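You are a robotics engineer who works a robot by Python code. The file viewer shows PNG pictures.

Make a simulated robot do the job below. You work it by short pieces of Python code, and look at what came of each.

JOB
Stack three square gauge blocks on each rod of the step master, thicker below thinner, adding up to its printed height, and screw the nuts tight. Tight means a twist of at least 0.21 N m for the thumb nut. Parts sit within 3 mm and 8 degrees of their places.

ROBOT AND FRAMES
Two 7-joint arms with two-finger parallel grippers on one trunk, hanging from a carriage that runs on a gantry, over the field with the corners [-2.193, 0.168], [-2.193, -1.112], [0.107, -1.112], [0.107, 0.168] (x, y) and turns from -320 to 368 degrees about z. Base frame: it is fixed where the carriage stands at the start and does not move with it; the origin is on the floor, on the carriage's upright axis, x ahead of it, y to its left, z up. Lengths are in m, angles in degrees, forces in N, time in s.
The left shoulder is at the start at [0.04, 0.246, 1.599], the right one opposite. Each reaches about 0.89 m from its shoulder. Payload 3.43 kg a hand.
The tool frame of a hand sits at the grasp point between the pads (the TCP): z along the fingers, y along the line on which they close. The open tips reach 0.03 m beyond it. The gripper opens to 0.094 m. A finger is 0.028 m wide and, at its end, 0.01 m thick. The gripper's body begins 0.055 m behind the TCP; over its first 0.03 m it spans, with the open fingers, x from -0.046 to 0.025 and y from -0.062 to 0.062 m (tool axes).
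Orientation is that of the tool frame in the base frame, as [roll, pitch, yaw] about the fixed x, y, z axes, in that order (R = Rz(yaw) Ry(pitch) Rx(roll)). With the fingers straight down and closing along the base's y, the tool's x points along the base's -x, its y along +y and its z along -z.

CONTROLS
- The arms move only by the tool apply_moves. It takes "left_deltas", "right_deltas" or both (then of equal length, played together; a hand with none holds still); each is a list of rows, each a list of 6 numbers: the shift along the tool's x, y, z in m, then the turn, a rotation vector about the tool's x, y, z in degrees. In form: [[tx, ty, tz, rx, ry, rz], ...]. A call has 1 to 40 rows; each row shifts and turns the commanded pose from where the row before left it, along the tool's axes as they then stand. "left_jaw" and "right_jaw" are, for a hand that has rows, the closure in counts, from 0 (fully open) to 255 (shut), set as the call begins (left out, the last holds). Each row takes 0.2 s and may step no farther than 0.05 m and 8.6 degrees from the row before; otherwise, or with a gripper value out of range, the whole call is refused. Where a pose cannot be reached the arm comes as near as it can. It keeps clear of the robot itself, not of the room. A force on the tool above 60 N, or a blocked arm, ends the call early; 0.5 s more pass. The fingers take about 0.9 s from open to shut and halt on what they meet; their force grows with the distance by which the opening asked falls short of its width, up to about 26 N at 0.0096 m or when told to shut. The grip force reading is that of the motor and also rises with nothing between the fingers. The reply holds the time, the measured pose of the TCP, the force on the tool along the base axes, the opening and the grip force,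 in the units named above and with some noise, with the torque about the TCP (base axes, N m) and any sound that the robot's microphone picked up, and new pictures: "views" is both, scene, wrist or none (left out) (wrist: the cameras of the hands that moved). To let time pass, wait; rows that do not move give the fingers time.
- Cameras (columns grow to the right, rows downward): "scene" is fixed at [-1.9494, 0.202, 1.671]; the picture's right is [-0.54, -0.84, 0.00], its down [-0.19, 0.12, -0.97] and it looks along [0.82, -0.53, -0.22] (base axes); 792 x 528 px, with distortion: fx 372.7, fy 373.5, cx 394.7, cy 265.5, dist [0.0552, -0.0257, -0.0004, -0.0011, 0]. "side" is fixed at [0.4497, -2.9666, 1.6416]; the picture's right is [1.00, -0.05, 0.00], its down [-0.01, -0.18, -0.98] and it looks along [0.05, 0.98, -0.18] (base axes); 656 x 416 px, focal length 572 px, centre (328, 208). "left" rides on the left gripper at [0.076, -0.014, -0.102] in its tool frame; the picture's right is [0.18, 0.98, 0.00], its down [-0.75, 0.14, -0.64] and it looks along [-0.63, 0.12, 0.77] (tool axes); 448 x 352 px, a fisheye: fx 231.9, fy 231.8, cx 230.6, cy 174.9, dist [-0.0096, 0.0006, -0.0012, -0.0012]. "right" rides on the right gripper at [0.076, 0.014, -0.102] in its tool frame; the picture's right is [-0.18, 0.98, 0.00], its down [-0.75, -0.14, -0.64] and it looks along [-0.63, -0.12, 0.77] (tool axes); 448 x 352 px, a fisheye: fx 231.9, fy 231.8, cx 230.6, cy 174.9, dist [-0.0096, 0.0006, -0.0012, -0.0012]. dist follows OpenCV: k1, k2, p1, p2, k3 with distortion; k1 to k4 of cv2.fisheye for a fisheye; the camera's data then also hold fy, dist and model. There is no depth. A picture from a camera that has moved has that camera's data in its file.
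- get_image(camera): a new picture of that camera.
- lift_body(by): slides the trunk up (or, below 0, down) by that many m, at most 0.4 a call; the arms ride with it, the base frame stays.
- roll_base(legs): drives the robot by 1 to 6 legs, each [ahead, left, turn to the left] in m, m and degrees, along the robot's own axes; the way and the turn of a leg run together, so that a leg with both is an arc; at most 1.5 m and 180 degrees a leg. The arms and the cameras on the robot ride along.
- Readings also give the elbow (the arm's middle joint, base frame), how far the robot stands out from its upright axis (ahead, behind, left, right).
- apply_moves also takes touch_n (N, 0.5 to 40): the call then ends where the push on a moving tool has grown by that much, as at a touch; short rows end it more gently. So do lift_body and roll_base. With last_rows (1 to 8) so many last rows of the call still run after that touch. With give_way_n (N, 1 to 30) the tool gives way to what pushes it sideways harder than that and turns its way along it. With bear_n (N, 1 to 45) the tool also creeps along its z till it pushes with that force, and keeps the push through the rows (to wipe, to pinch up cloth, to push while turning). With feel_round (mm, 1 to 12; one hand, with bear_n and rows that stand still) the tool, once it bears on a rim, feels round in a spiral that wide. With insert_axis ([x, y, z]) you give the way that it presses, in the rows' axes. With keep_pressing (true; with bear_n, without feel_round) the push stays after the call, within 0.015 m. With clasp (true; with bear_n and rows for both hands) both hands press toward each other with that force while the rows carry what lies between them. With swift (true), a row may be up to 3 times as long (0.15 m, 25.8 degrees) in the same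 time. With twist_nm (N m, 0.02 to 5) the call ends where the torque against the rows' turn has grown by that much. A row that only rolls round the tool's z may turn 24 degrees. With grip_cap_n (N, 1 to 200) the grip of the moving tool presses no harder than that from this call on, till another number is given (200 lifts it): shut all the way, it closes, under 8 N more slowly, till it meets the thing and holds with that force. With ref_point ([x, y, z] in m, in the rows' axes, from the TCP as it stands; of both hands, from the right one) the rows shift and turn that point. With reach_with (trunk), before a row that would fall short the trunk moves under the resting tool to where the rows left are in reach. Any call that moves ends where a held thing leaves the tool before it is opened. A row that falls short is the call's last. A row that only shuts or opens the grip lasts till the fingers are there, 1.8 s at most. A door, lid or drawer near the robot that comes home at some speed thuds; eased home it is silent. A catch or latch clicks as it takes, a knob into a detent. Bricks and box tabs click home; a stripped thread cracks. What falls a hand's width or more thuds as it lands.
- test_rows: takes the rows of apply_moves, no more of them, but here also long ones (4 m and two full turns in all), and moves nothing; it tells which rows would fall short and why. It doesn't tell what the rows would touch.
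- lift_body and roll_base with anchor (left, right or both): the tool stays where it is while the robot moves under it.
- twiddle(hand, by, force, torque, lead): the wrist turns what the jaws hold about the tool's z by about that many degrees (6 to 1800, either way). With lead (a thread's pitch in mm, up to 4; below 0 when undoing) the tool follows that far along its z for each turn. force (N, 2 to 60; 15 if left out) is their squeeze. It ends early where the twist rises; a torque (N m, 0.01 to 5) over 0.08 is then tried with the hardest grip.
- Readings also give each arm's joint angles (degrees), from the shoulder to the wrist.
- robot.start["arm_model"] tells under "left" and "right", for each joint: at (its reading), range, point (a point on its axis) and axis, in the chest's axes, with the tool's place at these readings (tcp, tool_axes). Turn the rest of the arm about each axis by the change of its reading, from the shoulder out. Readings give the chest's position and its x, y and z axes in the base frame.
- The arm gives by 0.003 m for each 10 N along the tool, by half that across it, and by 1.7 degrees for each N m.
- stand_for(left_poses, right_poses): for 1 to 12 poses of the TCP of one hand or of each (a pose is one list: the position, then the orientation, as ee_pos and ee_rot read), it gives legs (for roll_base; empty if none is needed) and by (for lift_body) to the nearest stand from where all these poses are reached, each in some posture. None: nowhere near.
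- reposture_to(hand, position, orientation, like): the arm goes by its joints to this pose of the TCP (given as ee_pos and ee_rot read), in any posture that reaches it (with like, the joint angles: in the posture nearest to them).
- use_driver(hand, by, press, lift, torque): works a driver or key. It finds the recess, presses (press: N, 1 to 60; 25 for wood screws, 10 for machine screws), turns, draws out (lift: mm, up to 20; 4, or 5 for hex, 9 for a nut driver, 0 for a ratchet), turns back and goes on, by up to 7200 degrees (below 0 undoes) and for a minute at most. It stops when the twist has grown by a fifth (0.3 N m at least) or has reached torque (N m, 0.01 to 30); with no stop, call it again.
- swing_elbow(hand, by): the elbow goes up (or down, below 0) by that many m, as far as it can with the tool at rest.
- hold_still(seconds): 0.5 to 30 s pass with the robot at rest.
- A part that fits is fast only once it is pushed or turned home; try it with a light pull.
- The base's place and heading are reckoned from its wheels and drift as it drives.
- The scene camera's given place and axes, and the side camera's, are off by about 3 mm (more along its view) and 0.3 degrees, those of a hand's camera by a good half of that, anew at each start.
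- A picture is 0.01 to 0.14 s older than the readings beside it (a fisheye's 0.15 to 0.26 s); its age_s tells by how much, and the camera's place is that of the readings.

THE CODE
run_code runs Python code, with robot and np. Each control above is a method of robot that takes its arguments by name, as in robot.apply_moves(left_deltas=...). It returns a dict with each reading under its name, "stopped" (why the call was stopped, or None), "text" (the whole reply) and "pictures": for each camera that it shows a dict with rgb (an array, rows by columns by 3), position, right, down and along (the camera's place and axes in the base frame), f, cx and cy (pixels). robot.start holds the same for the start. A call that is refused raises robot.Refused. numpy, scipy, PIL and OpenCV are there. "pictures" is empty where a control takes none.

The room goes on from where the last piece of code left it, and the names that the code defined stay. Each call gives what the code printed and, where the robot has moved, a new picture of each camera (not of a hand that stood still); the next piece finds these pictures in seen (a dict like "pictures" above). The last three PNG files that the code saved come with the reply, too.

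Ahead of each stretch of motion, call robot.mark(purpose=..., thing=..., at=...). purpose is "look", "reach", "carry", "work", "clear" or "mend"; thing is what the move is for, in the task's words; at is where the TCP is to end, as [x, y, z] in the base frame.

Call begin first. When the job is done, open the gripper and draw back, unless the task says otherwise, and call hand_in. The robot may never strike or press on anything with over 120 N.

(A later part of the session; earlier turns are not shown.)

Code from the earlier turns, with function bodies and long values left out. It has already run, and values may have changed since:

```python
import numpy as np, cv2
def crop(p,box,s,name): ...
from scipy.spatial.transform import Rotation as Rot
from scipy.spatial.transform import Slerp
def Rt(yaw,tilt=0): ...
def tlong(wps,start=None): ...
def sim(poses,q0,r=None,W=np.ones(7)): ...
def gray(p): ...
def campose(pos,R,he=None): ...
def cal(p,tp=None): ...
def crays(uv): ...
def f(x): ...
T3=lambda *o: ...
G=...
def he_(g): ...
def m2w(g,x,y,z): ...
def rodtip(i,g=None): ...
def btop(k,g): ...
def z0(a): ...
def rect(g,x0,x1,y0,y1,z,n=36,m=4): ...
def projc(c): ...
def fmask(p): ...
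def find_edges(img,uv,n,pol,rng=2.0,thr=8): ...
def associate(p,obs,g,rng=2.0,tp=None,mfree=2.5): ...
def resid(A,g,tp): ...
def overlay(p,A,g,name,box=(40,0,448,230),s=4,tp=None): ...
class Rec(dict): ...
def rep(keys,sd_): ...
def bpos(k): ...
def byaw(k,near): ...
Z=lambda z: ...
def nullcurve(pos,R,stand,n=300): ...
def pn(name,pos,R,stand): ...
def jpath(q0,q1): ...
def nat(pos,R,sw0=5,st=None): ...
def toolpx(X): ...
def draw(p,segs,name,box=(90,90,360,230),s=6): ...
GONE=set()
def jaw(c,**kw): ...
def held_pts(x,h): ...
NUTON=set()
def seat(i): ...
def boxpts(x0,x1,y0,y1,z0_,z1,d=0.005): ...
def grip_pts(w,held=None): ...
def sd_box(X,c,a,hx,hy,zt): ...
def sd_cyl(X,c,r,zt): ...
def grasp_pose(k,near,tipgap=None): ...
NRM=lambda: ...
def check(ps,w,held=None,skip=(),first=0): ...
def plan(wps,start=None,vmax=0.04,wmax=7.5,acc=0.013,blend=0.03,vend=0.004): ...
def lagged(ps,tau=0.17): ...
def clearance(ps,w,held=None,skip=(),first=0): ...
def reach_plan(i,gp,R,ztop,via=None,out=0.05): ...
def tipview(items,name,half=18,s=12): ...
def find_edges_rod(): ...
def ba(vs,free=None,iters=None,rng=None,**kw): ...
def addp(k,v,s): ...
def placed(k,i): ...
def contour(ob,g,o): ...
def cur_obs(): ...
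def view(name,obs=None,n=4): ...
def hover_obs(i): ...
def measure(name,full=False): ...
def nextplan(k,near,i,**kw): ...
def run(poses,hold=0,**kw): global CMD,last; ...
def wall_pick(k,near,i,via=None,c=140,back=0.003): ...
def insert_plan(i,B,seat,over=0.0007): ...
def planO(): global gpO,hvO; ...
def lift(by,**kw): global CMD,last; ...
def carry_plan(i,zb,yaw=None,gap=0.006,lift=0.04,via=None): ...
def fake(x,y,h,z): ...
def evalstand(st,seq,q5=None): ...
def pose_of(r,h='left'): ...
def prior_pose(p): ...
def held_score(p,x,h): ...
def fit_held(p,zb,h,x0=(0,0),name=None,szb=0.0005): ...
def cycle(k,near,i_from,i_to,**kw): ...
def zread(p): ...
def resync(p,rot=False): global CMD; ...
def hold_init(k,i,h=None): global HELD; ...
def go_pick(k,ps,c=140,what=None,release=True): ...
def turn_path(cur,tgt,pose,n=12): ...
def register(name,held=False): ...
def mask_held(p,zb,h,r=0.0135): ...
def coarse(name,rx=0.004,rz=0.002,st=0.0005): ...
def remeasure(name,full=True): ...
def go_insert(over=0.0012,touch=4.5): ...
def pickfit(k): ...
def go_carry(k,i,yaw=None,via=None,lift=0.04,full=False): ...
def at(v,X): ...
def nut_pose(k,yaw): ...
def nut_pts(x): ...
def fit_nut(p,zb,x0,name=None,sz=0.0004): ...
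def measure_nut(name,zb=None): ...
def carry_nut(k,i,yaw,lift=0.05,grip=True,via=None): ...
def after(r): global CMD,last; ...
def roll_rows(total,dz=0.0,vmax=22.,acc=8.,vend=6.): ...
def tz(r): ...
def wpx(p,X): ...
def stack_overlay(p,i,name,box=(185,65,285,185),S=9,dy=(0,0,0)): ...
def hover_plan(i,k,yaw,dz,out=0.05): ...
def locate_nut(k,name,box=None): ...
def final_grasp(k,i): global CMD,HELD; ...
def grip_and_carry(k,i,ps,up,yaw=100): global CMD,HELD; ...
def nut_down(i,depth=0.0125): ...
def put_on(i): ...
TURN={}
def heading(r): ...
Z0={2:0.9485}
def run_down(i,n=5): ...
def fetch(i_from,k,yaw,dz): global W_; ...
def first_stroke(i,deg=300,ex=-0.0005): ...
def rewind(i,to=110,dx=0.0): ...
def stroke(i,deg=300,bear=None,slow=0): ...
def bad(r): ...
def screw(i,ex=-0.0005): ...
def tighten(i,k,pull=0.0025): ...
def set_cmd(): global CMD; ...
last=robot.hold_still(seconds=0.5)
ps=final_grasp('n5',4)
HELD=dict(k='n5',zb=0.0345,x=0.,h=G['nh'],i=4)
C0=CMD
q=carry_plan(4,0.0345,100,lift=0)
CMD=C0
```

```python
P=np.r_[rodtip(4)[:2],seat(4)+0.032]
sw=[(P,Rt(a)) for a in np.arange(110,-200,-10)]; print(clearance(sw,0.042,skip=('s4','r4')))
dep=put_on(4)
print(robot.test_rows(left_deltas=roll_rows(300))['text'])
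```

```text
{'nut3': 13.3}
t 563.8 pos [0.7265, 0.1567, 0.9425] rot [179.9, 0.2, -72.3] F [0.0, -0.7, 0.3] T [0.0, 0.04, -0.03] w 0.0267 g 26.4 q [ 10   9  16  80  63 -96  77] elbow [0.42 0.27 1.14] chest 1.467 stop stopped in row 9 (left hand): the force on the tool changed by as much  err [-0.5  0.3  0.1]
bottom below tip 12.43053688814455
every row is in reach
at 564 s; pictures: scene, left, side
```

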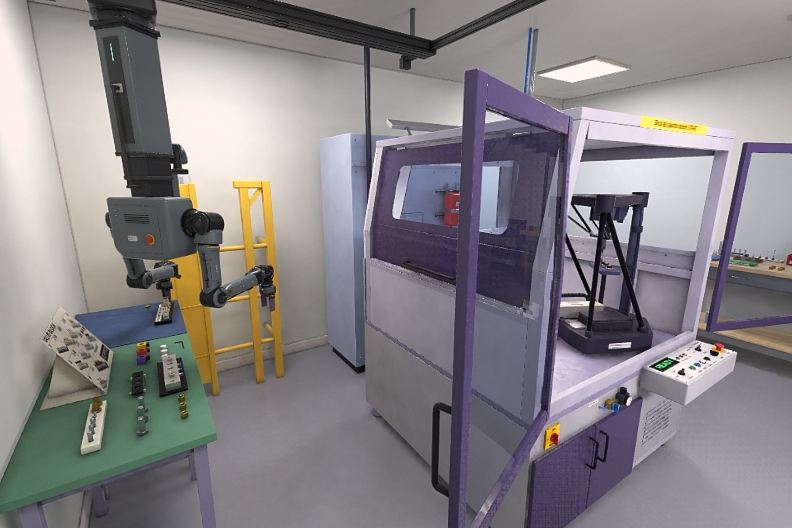

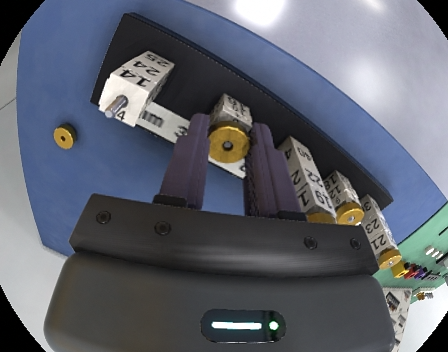

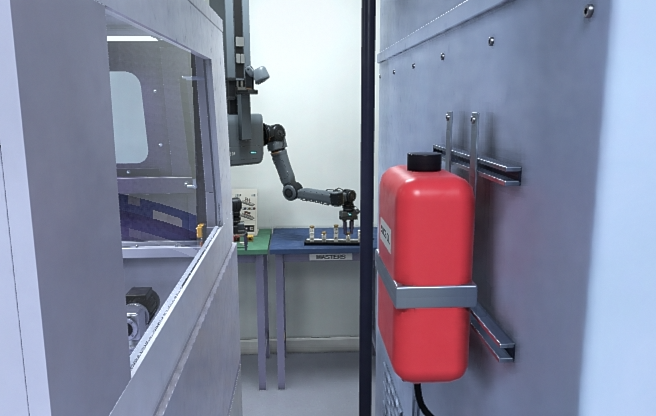

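```python
def rewind(i,to=110,dx=0.0):
    r=robot.apply_moves(left_deltas=[[0]*6],left_jaw=158); pm,Rm=pose_of(r)
    h=heading(r); h=h-360 if h>130 else h
    ztgt=max(Z0[i]+0.0008-TURN[i]/360*0.001,seat(i)+0.0362)
    rows=roll_rows(-(to-h),pm[2]-ztgt,vmax=23.5,acc=9,vend=8); rows[0][0]=dx
    r=robot.apply_moves(left_deltas=rows); after(r); return r
def screw(i,ex=-0.0005):
    r=first_stroke(i,300,ex)
    for s in range(3):
        if bad(r): return r
        rewind(i,dx=ex if s==0 else 0.); r=stroke(i)
    if bad(r): return r
    rewind(i); return stroke(i,1425-TURN[i],slow=16)
r=screw(4,-0.0003)
p=view('n5_s'); crop(p,(195,105,265,175),10,'c2.png')
```

```text
every row is in reach
t 567.5 pos [0.7272, 0.1571, 0.9416] rot [-179.9, -0.2, -12.3] F [-0.5, 0.0, 3.2] T [0.01, 0.04, 0.02] w 0.0261 g 25.9 q [  14    7   45   77  -76  -95 -112] elbow [0.43 0.26 1.15] chest 1.467 stop None
   ["left joints allow a turn about the tool's z of: [60.0, -360.0]"] None
turned 300.0 gap 2.742129342180877
t 572.4 pos [0.7274, 0.1563, 0.9433] rot [-179.8, 0.1, -69.9] F [0.2, 0.1, 0.6] T [-0.01, 0.02, -0.03] w 0.0358 g 0.2 q [ 11   8  16  80  67 -95  76] elbow [0.42 0.26 1.14] chest 1.467 stop None
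   ["left joints allow a turn about the tool's z of: [360.0, -110.0]"] None
grip 0.0271 16.2 [-1.0, -1.0, 0.7]
t 576.9 pos [0.7272, 0.1559, 0.9406] rot [-179.8, 0.0, -10.1] F [-2.5, 0.2, 3.2] T [0.01, 0.03, 0.02] w 0.0270 g 15.6 q [  13    6   44   78  -69  -95 -116] elbow [0.42 0.26 1.15] chest 1.467 stop None
   ["left joints allow a turn about the tool's z of: [70.0, -360.0]"] None
turned 600.2996509329091 tips over stack 5.023048884473136
t 581.6 pos [0.7264, 0.156, 0.9421] rot [-179.9, -0.2, -69.7] F [-0.7, 0.0, -0.1] T [-0.02, -0.02, 0.02] w 0.0362 g 0.0 q [ 11   8  16  79  69 -95  74] elbow [0.42 0.26 1.15] chest 1.467 stop None
   ["left joints allow a turn about the tool's z of: [360.0, -110.0]"] None
grip 0.0272 15.9 [-0.5, -0.5, 0.8]
t 586.0 pos [0.7261, 0.1579, 0.941] rot [179.8, -0.2, -9.9] F [1.0, 0.6, 0.9] T [0.0, 0.03, 0.03] w 0.0271 g 15.9 q [  13    6   44   78  -72  -95 -113] elbow [0.42 0.26 1.15] chest 1.467 stop None
   ["left joints allow a turn about the tool's z of: [70.0, -360.0]"] None
turned 899.9005235990414 tips over stack 5.423048884473092
t 590.2 pos [0.7272, 0.1558, 0.9413] rot [-180.0, -0.2, -70.0] F [-0.4, -0.3, 0.1] T [-0.01, 0.0, 0.01] w 0.0358 g 0.1 q [ 12   8  16  78  70 -95  72] elbow [0.42 0.26 1.15] chest 1.467 stop None
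   ["left joints allow a turn about the tool's z of: [360.0, -110.0]"] None
grip 0.0259 13.1 [-1.0, -0.2, 0.8]
t 594.7 pos [0.7258, 0.1554, 0.9405] rot [-179.8, -0.2, -10.2] F [-0.5, 0.4, 3.4] T [-0.01, 0.07, 0.04] w 0.0259 g 13.0 q [  13    6   44   78  -71  -94 -114] elbow [0.43 0.26 1.15] chest 1.467 stop None
   ["left joints allow a turn about the tool's z of: [70.0, -360.0]"] None
turned 1200.099476400427 tips over stack 4.923048884473147
t 599.1 pos [0.7286, 0.1562, 0.9422] rot [-179.7, 0.0, -69.8] F [-0.4, -1.0, -0.2] T [0.0, 0.01, -0.01] w 0.0354 g 0.2 q [ 11   8  16  79  68 -95  75] elbow [0.42 0.26 1.14] chest 1.467 stop None
   ["left joints allow a turn about the tool's z of: [360.0, -110.0]"] None
grip 0.0271 15.0 [-0.6, -0.9, 0.6]
t 605.8 pos [0.7272, 0.1568, 0.9399] rot [179.8, 0.2, 22.2] F [0.4, -0.8, -0.6] T [-0.02, -0.02, -0.09] w 0.0264 g 13.1 q [ 11   4  43  81 -58 -95 -94] elbow [0.41 0.26 1.14] chest 1.467 stop stopped in row 22 (left hand): the torque grew by the amount asked; the commanded pose is now the measured one
   ["left joints allow a turn about the tool's z of: [100.0, -360.0]", 'stopped in row 22 (left hand): the torque grew by the amount asked; the commanded pose is now the measured one'] None
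turned 1467.6987782673084 tips over stack 4.323048884473102
at 606 s; pictures: scene, left, side, c2.png
```

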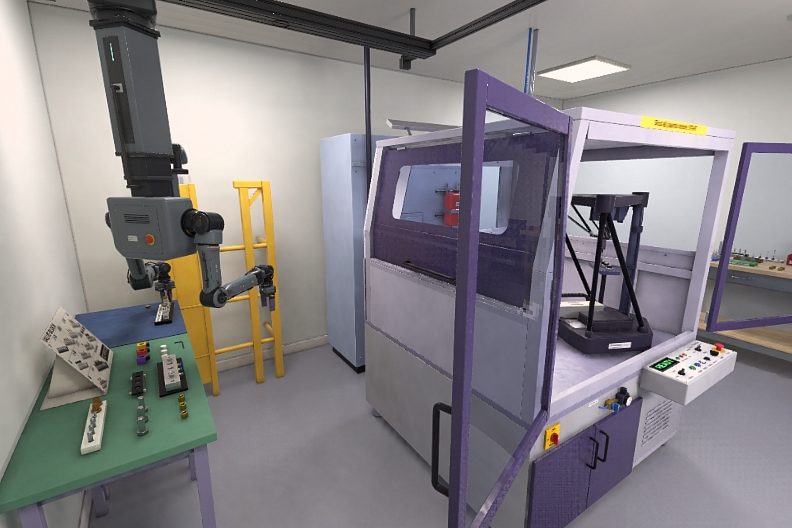

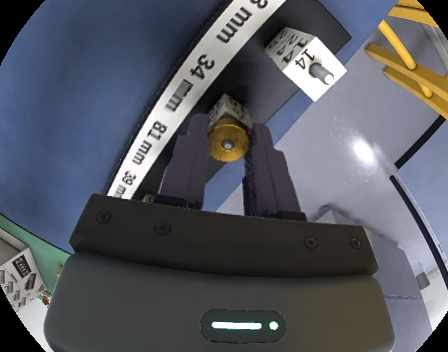

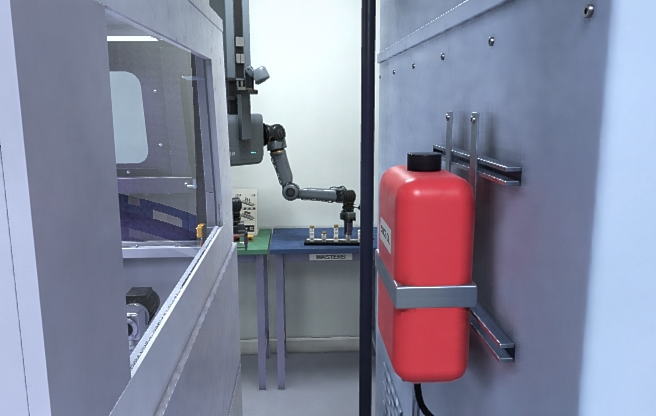

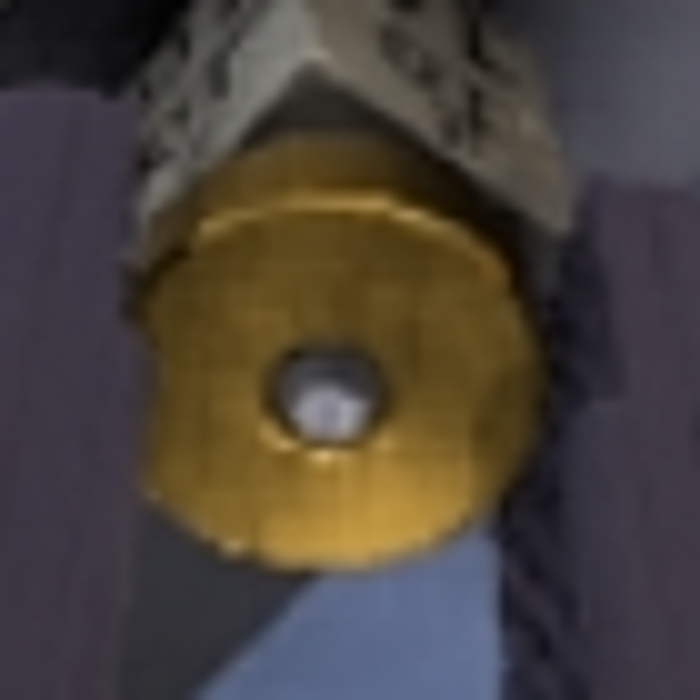

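```python
r=robot.twiddle(hand='left',by=150,force=26,torque=0.31,lead=1.0); after(r)
p=measure_nut('n5_done'); stack_overlay(p,4,'s.png')
```

```text
t 617.0 pos [0.7272, 0.157, 0.9398] rot [-179.9, 0.2, 8.7] F [-0.4, 0.0, 0.6] T [0.03, 0.01, 0.02] w 0.0408 g 0.1 q [  12    5   44   80  -64  -95 -102] elbow [0.42 0.26 1.14] chest 1.467 stop the twist at the wrist rose to the torque asked for
   ['fingers rolled: 2.0', 'strokes: 2', 'stopped: the twist at the wrist rose to the torque asked for'] [0.07, 0.02, -0.07]
[('n5_done', 49, 0.26)]
nut [ 1.21  0.41 33.73  0.23  0.2 ] n 37
d [-1.1258  0.1085 -0.5071] sd [0.0709 0.1367 0.3346] tip-bottom [-0.8015 -0.1626 14.9534] tilt [-0.1874 -0.0424] yaw -171.12299316242186
at 617 s; pictures: scene, left, side, b.png, a.png, s.png
```

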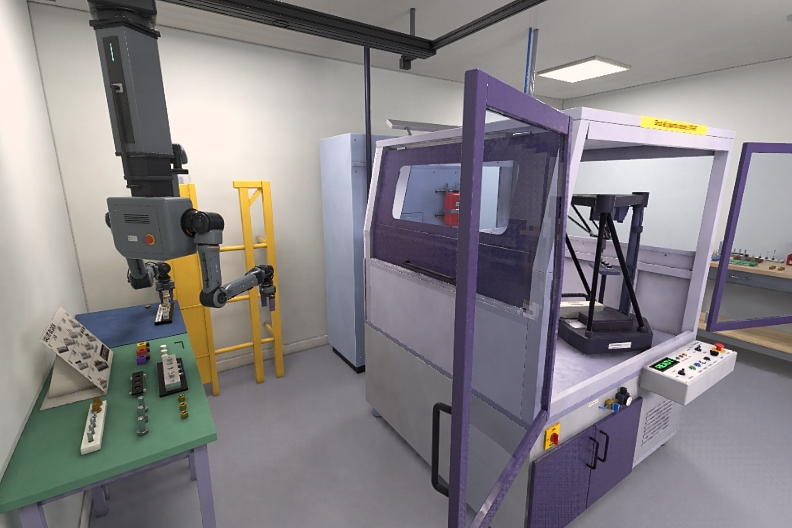

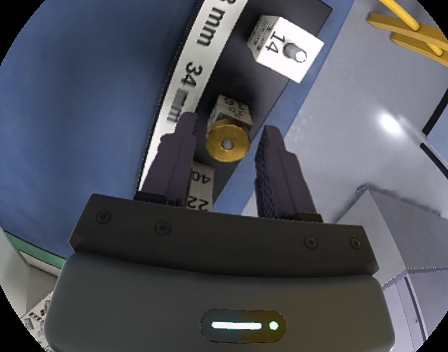

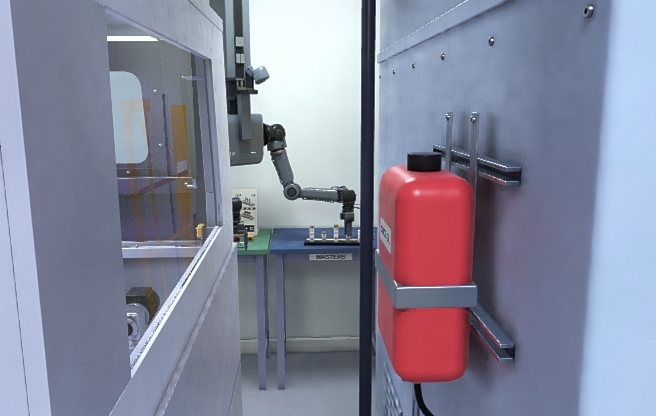

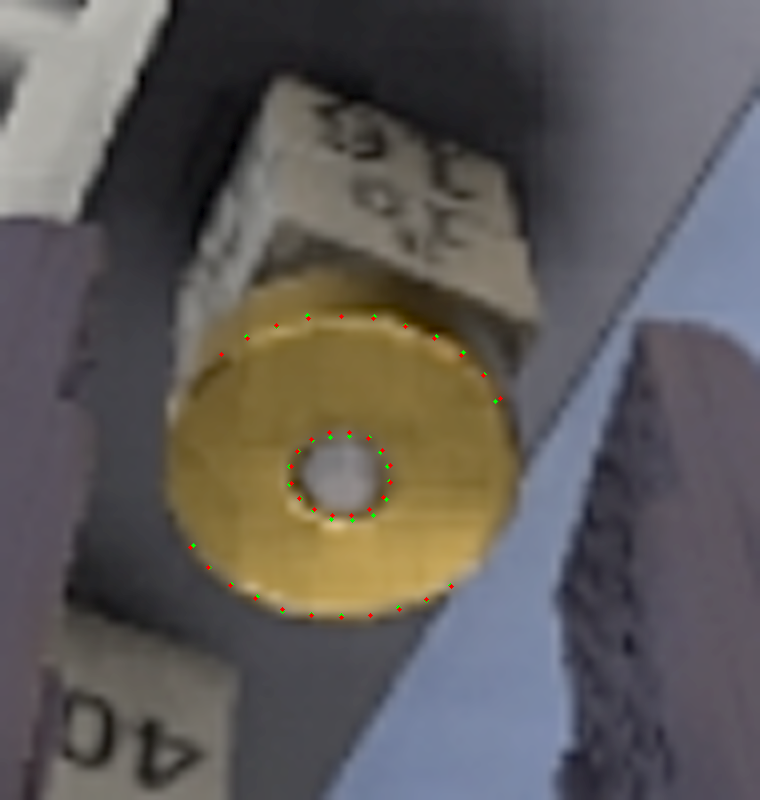

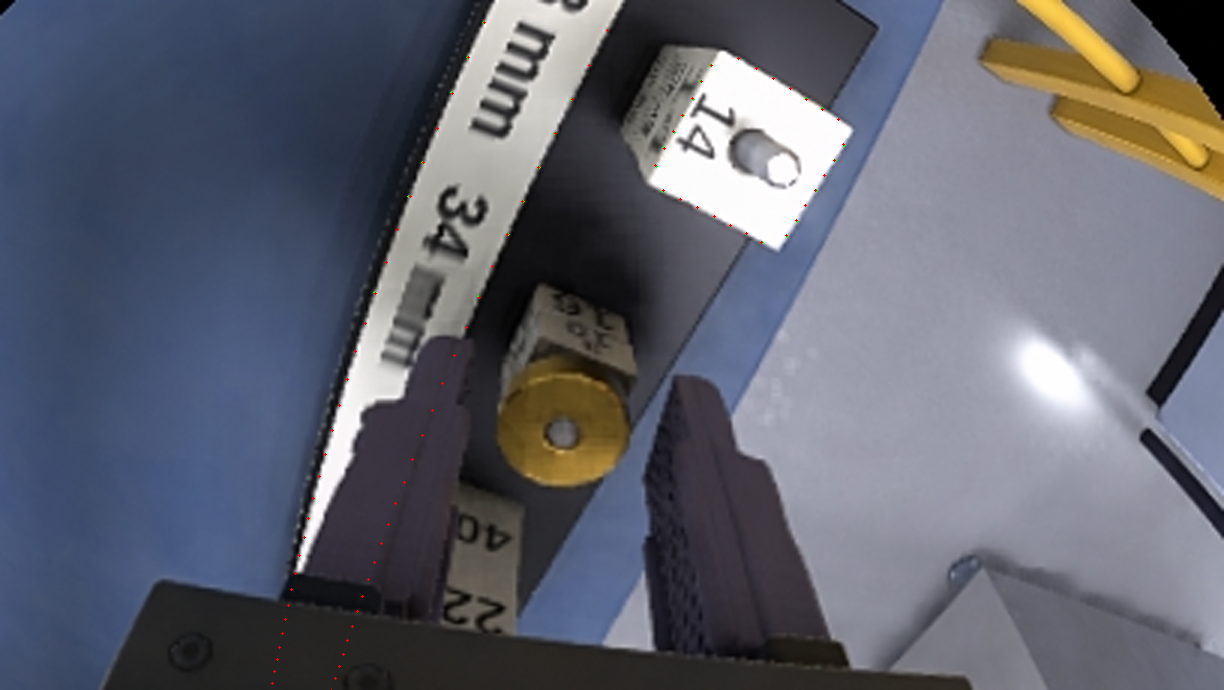

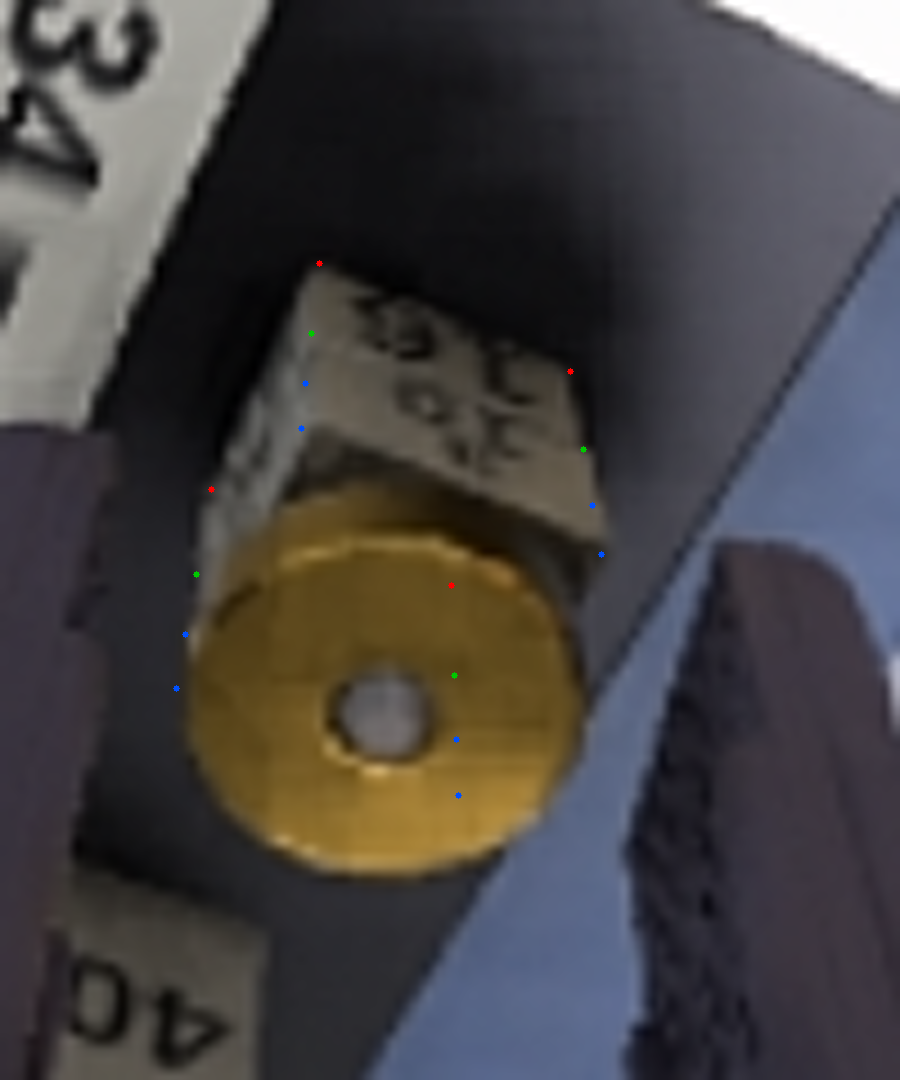

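```python
NUTON.add(4) if isinstance(NUTON,set) else NUTON.append(4)
set_cmd()
gp,R=nut_pose('n4',-40); p0,R0=CMD; up=p0.copy(); up[2]=rodtip(4)[2]+0.046
mid=up+NRM()*0.055+Z(0.003)
ps=plan([(up,R0),(mid,Rt(-155)),(gp+Z(0.05),R),(gp+Z(0.018),R)],blend=0.025)
ok=check(ps,0.042,first=2); print(tlong([ps[-1],(gp-Z(0.003),R)]), np.round(sim(ps+[(gp,R)],last['left_joint angles'])[-1][0]))
```

```text
25 every row is in reach | clear {'n4': 10.4, 'nut4': 9.3, 'r4': 14.7} | qmin [  13    1   41   44  -67 -103 -105] qmax [ 24  24  57  87  -3 -77 -33]
every row is in reach [ 26.  25.  40.  38.  -3. -73. -33.]
at 617 s; pictures: scene, side
```

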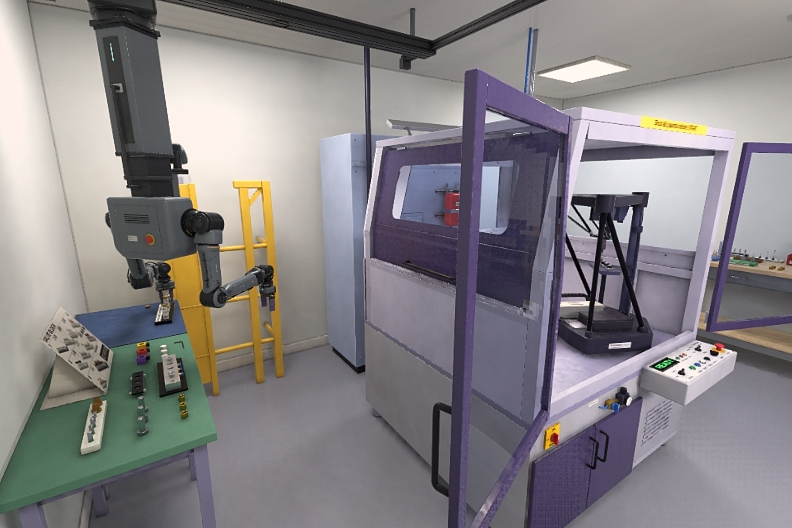

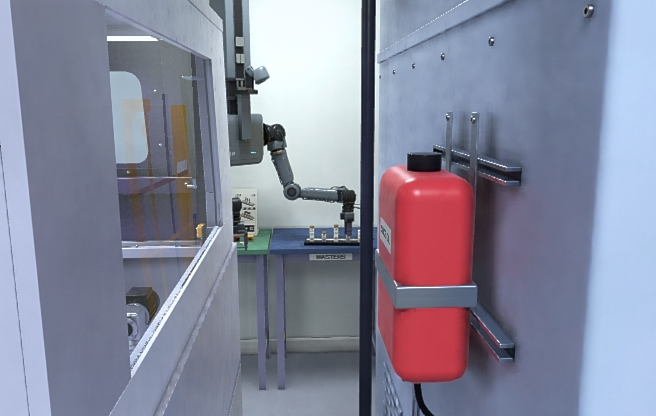

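```python
robot.mark(purpose='reach',thing='thumb nut',at=gp.tolist()); run(ps,hold=2)
W_=bpos('n4'); ps=final_grasp('n4',5)
C0=CMD; H0=HELD; HELD=dict(k='n4',zb=0.0345,x=0.,h=G['nh'],i=5); CMD=(ps[-1][0]+Z(0.02),ps[-1][1]); GONE.add('n4')
q=carry_plan(5,0.0345,108,lift=0.05); print(clearance(q,0.028,(0.0345,G['nh']))); print(len(q)); CMD=C0; GONE.discard('n4')
```

```text
t 622.3 pos [0.874, 0.2603, 0.9014] rot [-179.8, 0.1, 139.9] F [-0.4, -0.8, -0.5] T [0.02, 0.0, 0.0] w 0.0408 g 0.0 q [ 24  24  41  44  -4 -77 -33] elbow [0.53 0.29 1.2 ] chest 1.467 stop None err [-0.6  0.4  0.2]
pred [-0.6  1.  52.4] fit [ 0.2  1.9 52.1] n 21 world [0.8743 0.2628 0.8493]
corr [  0.4   1.  -18.2] every row is in reach
{'r5': 6.0}
29
at 622 s; pictures: scene, left, side, b.png
```

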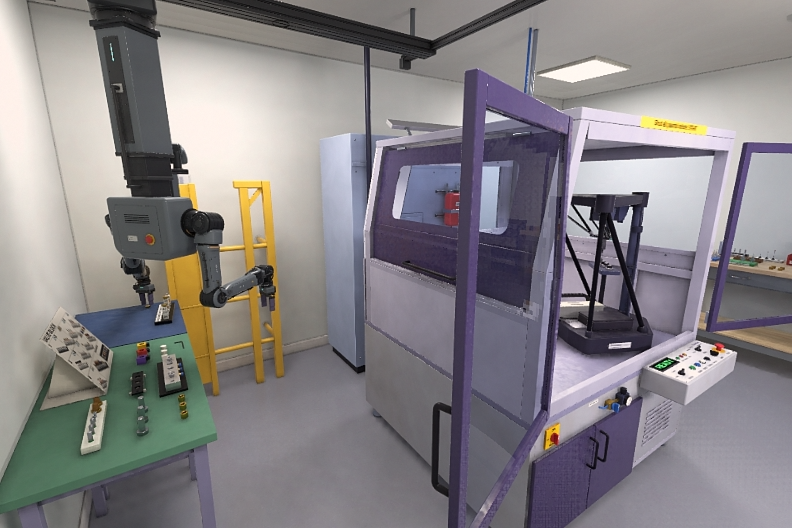

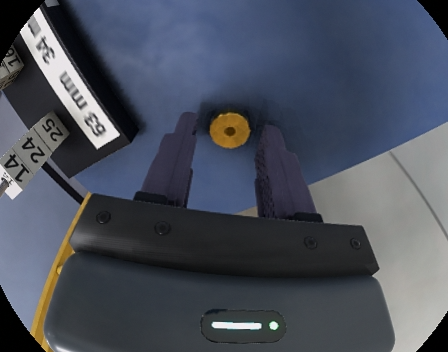

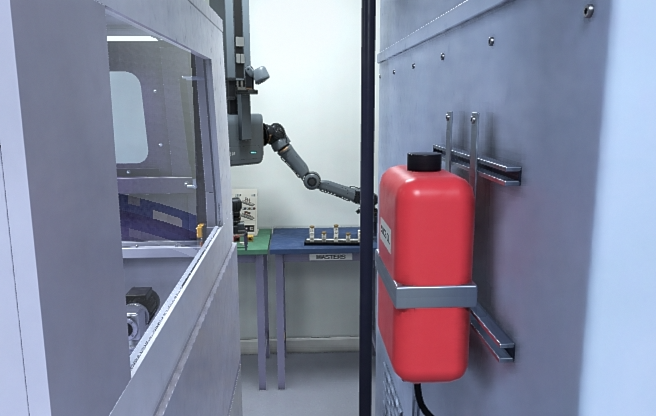

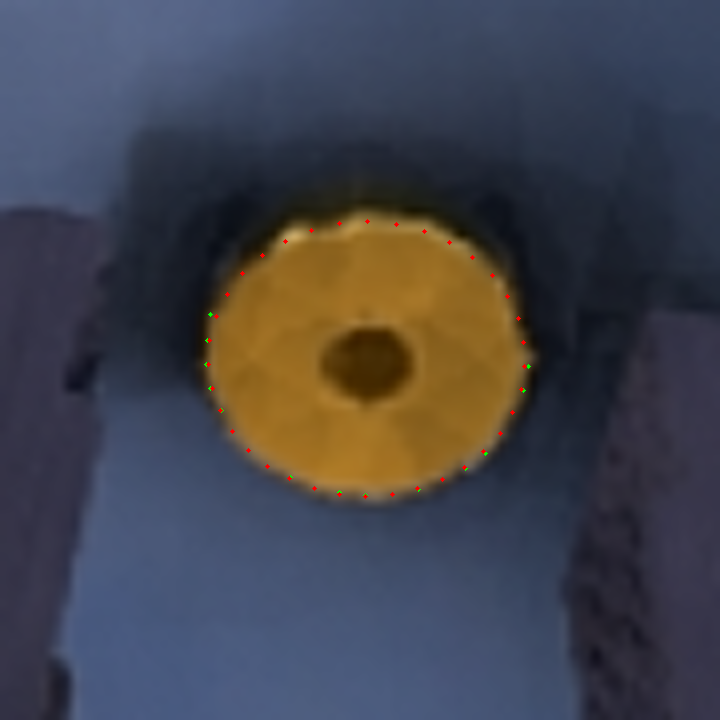

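```python
robot.mark(purpose='reach',thing='thumb nut',at=ps[-1][0].tolist()); run(ps); r=jaw(255,grip_cap_n=200); GONE.add('n4')
HELD=dict(k='n4',zb=pose_of(r)[0][2]-G['zt']+0.0003,x=0.0,h=G['nh'],i=5); print(HELD)
if 0.024<r['left_grip_width']<0.029:
    robot.mark(purpose='carry',thing='thumb nut to the 63 mm rod',at=(np.r_[rodtip(5)[:2],seat(5)+0.038]).tolist()); lift(0.04)
    p=carry_nut('n4',5,108,lift=0,grip=False)
```

```text
t 623.5 pos [0.8747, 0.261, 0.8821] rot [-179.8, 0.1, 139.9] F [0.3, -0.1, 0.4] T [0.04, 0.02, -0.01] w 0.0408 g 0.0 q [ 26  25  40  37  -3 -73 -33] elbow [0.54 0.29 1.21] chest 1.467 stop None err [ 0.3 -0.3 -1.1]
t 624.5 pos [0.8743, 0.2607, 0.8819] rot [-179.9, 0.1, 139.9] F [0.6, 1.1, -1.3] T [0.03, 0.0, 0.02] w 0.0259 g 25.9 q [ 26  25  40  37  -3 -72 -33] elbow [0.54 0.28 1.21] chest 1.467 stop None err [-0.1 -0.6 -1.3]
{'k': 'n4', 'zb': np.float64(0.03318091954229233), 'x': 0.0, 'h': np.float64(0.013810374776735253), 'i': 5}
t 625.6 pos [0.8752, 0.2611, 0.9216] rot [-179.9, 0.1, 139.9] F [0.0, 0.1, -1.0] T [0.0, -0.04, 0.02] w 0.0259 g 26.1 q [ 26  25  40  37  -2 -73 -34] elbow [0.54 0.28 1.25] chest 1.508 stop None
27 every row is in reach | clear {'r5': 6.0} | qmin [ 25   6  31  37  -2 -83 -33] qmax [ 33  25  41  57  84 -73  47]
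t 631.5 pos [0.7929, 0.1486, 0.9897] rot [179.9, 0.3, -72.3] F [0.7, 0.0, -0.3] T [0.0, 0.02, 0.0] w 0.0259 g 26.0 q [ 26  10  24  62  68 -88  64] elbow [0.48 0.21 1.22] chest 1.508 stop None err [-1.5 -0.8  0.4]
[('n4_hov', 39, 0.36)]
nut [ 0.42  0.78 33.19 -0.05 -0.16] n 38
d [0.6421 0.4339 0.1354] sd [0.2222 0.3186 0.679 ] tip-bottom [ 0.9543  1.1104 -6.7837] tilt [-0.121   0.1608] yaw 107.93494286376551
at 632 s; pictures: scene, right, left, side, b.png, a.png
```

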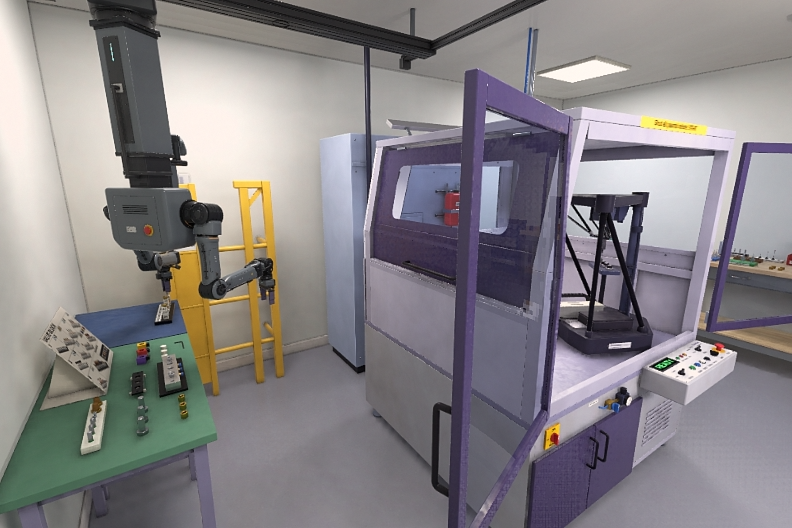

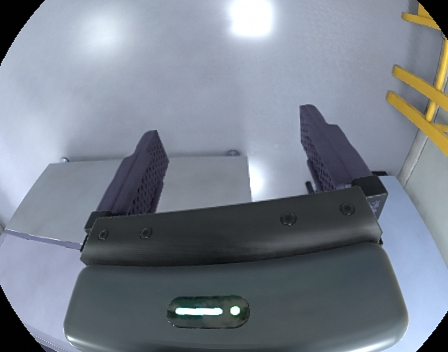

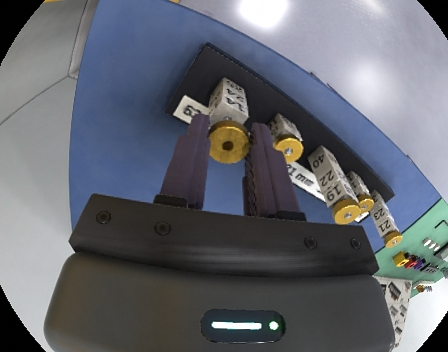

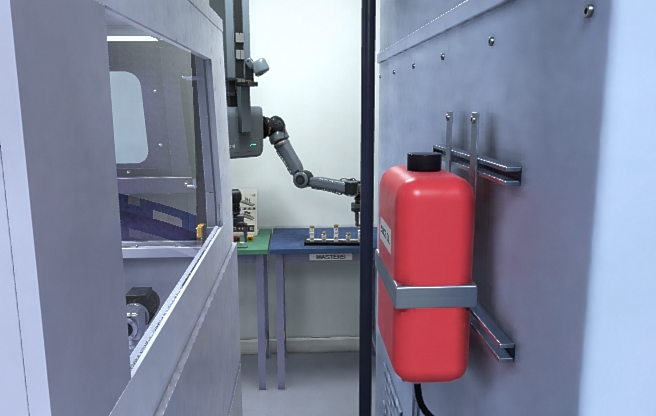

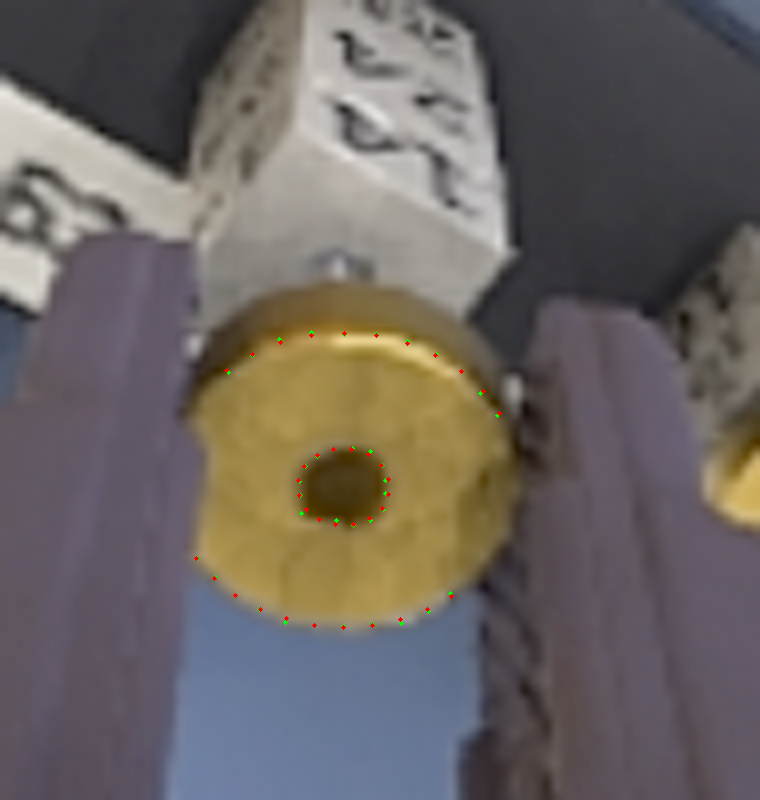

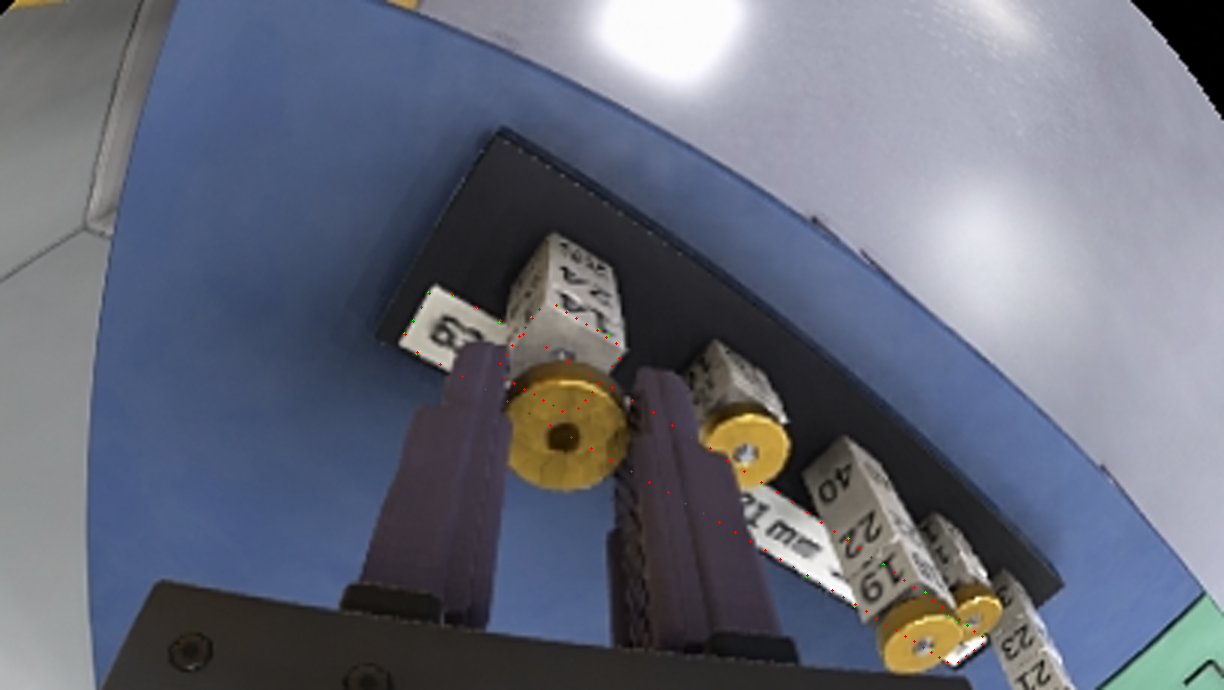

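```python
dep=put_on(5)
if dep>10.5:
    r=screw(5,0.0002)
    p=view('n4_s'); crop(p,(195,105,265,175),10,'c2.png')
```

```text
t 634.1 pos [0.7954, 0.1514, 0.9719] rot [179.9, 0.3, -72.2] F [-1.3, 0.1, 0.0] T [-0.01, 0.03, 0.01] w 0.0259 g 25.7 q [ 27   7  29  59  63 -82  65] elbow [0.47 0.2  1.22] chest 1.508 stop stopped in row 9 (left hand): the force on the tool changed by as much err [0.9 1.2 1.1]
bottom below tip 11.430536888144548
every row is in reach
t 637.8 pos [0.7926, 0.1502, 0.9698] rot [179.8, 0.2, -12.6] F [-2.5, 1.0, 5.6] T [0.01, 0.0, 0.01] w 0.0259 g 26.0 q [  20   27   21   55  -72  -73 -102] elbow [0.53 0.3  1.24] chest 1.508 stop None
   ["left joints allow a turn about the tool's z of: [100.0, -360.0]"] None
turned 300.3998254637963 gap 2.542129342180899
t 642.6 pos [0.7941, 0.1509, 0.9712] rot [179.8, -0.3, -69.4] F [0.8, -0.5, 0.1] T [0.02, 0.03, 0.0] w 0.0361 g 0.1 q [ 26   7  29  60  61 -83  69] elbow [0.48 0.2  1.22] chest 1.508 stop None
   ["left joints allow a turn about the tool's z of: [360.0, -190.0]"] None
grip 0.0271 15.8 [-0.6, 0.3, 0.1]
t 647.1 pos [0.7945, 0.1508, 0.9705] rot [179.9, 0.5, -10.2] F [-1.2, -0.1, 1.1] T [-0.03, 0.08, -0.02] w 0.0262 g 14.3 q [ 21  27  21  54 -72 -73 -99] elbow [0.53 0.3  1.24] chest 1.508 stop None
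   ["left joints allow a turn about the tool's z of: [100.0, -360.0]"] None
turned 600.5986037438645 tips over stack 5.923048884473259
t 651.4 pos [0.7942, 0.1495, 0.9695] rot [180.0, -0.2, -69.9] F [0.4, -0.3, -1.1] T [0.01, 0.0, 0.0] w 0.0352 g 0.1 q [ 27   7  30  60  62 -82  68] elbow [0.47 0.2  1.22] chest 1.508 stop None
   ["left joints allow a turn about the tool's z of: [360.0, -190.0]"] None
grip 0.0271 15.7 [-2.0, 0.0, 0.1]
t 656.0 pos [0.795, 0.1508, 0.9682] rot [-180.0, 0.2, -10.1] F [0.9, -0.3, 0.3] T [0.01, 0.03, 0.04] w 0.0262 g 12.8 q [ 20  27  20  54 -72 -73 -99] elbow [0.53 0.3  1.24] chest 1.508 stop None
   ["left joints allow a turn about the tool's z of: [100.0, -360.0]"] None
turned 900.7982546783685 tips over stack 3.623048884473179
t 660.1 pos [0.7937, 0.1508, 0.9701] rot [179.8, -0.2, -69.8] F [-0.4, 0.2, 0.2] T [0.0, 0.02, 0.03] w 0.0352 g 0.2 q [ 26   7  29  60  60 -83  70] elbow [0.48 0.2  1.22] chest 1.508 stop None
   ["left joints allow a turn about the tool's z of: [360.0, -190.0]"] None
grip 0.0272 15.4 [-1.2, 0.2, 0.4]
t 664.5 pos [0.7932, 0.1506, 0.9699] rot [179.9, -0.1, -10.2] F [-0.4, 0.6, 0.1] T [-0.05, 0.0, 0.03] w 0.0262 g 12.6 q [  20   27   21   55  -72  -74 -100] elbow [0.53 0.3  1.24] chest 1.508 stop None
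   ["left joints allow a turn about the tool's z of: [100.0, -360.0]"] None
turned 1200.8977310782639 tips over stack 5.323048884473214
t 668.8 pos [0.7934, 0.1508, 0.9694] rot [179.8, -0.1, -69.9] F [0.2, -0.1, -0.6] T [-0.05, 0.0, 0.03] w 0.0355 g 0.1 q [ 26   8  29  60  60 -83  70] elbow [0.47 0.2  1.22] chest 1.506 stop None
   ["left joints allow a turn about the tool's z of: [360.0, -190.0]"] None
grip 0.027 15.6 [0.4, -0.1, -0.2]
t 676.6 pos [0.7936, 0.1505, 0.9687] rot [179.9, 0.3, -5.3] F [-0.9, -0.6, -0.3] T [0.0, 0.01, -0.13] w 0.0266 g 13.0 q [ 20  27  21  54 -72 -73 -95] elbow [0.53 0.3  1.24] chest 1.506 stop stopped in row 28 (left hand): the torque grew by the amount asked; the commanded pose is now the measured one
   ["left joints allow a turn about the tool's z of: [110.0, -360.0]", 'stopped in row 28 (left hand): the torque grew by the amount asked; the commanded pose is now the measured one'] None
turned 1496.2966838780544 tips over stack 4.123048884473235
at 677 s; pictures: scene, left, side, c2.png
```

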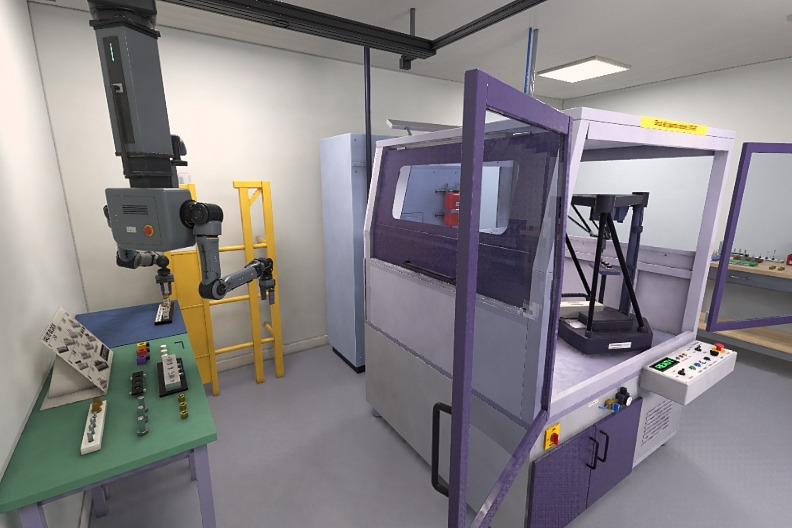

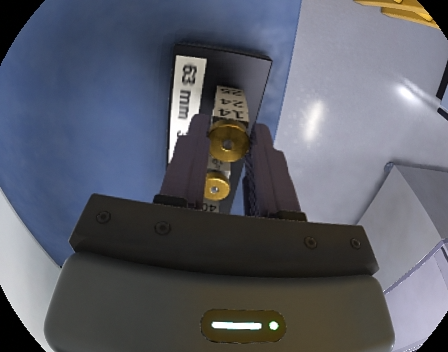

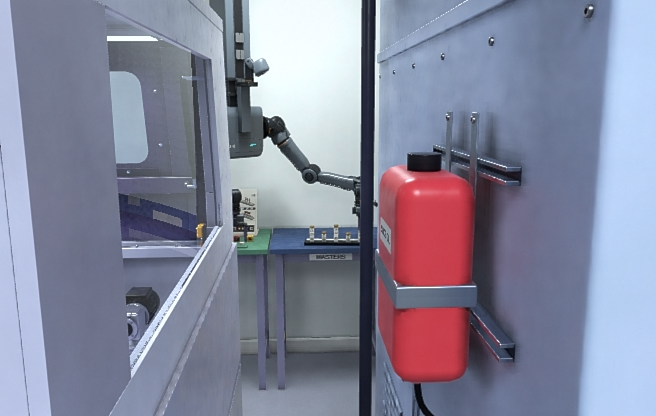

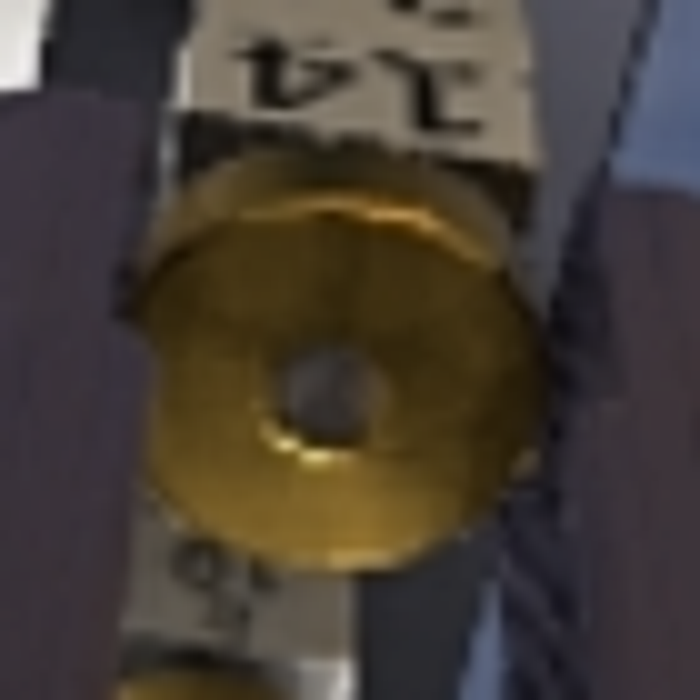

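```python
r=robot.twiddle(hand='left',by=150,force=26,torque=0.31,lead=1.0); after(r)
p=measure_nut('n4_done'); stack_overlay(p,5,'s.png')
```

```text
t 687.5 pos [0.7937, 0.1504, 0.9686] rot [-179.9, 0.3, -19.9] F [-0.5, -0.8, 0.1] T [0.0, 0.0, 0.01] w 0.0410 g 0.0 q [  21   30   15   53  -74  -68 -105] elbow [0.54 0.31 1.25] chest 1.506 stop the twist at the wrist rose to the torque asked for
   ['fingers rolled: 1.0', 'strokes: 2', 'stopped: the twist at the wrist rose to the torque asked for'] [-0.02, -0.26, -0.06]
[('n4_done', 24, 0.2)]
nut [ 1.47  0.49 33.13  0.2   0.47] n 33
d [ 0.1425 -0.1375 -0.4657] sd [0.38   0.3688 1.2677] tip-bottom [-1.2766  0.298  14.3117] tilt [-0.222   0.0649] yaw 160.2711570975278
at 688 s; pictures: scene, left, side, b.png, a.png, s.png
```

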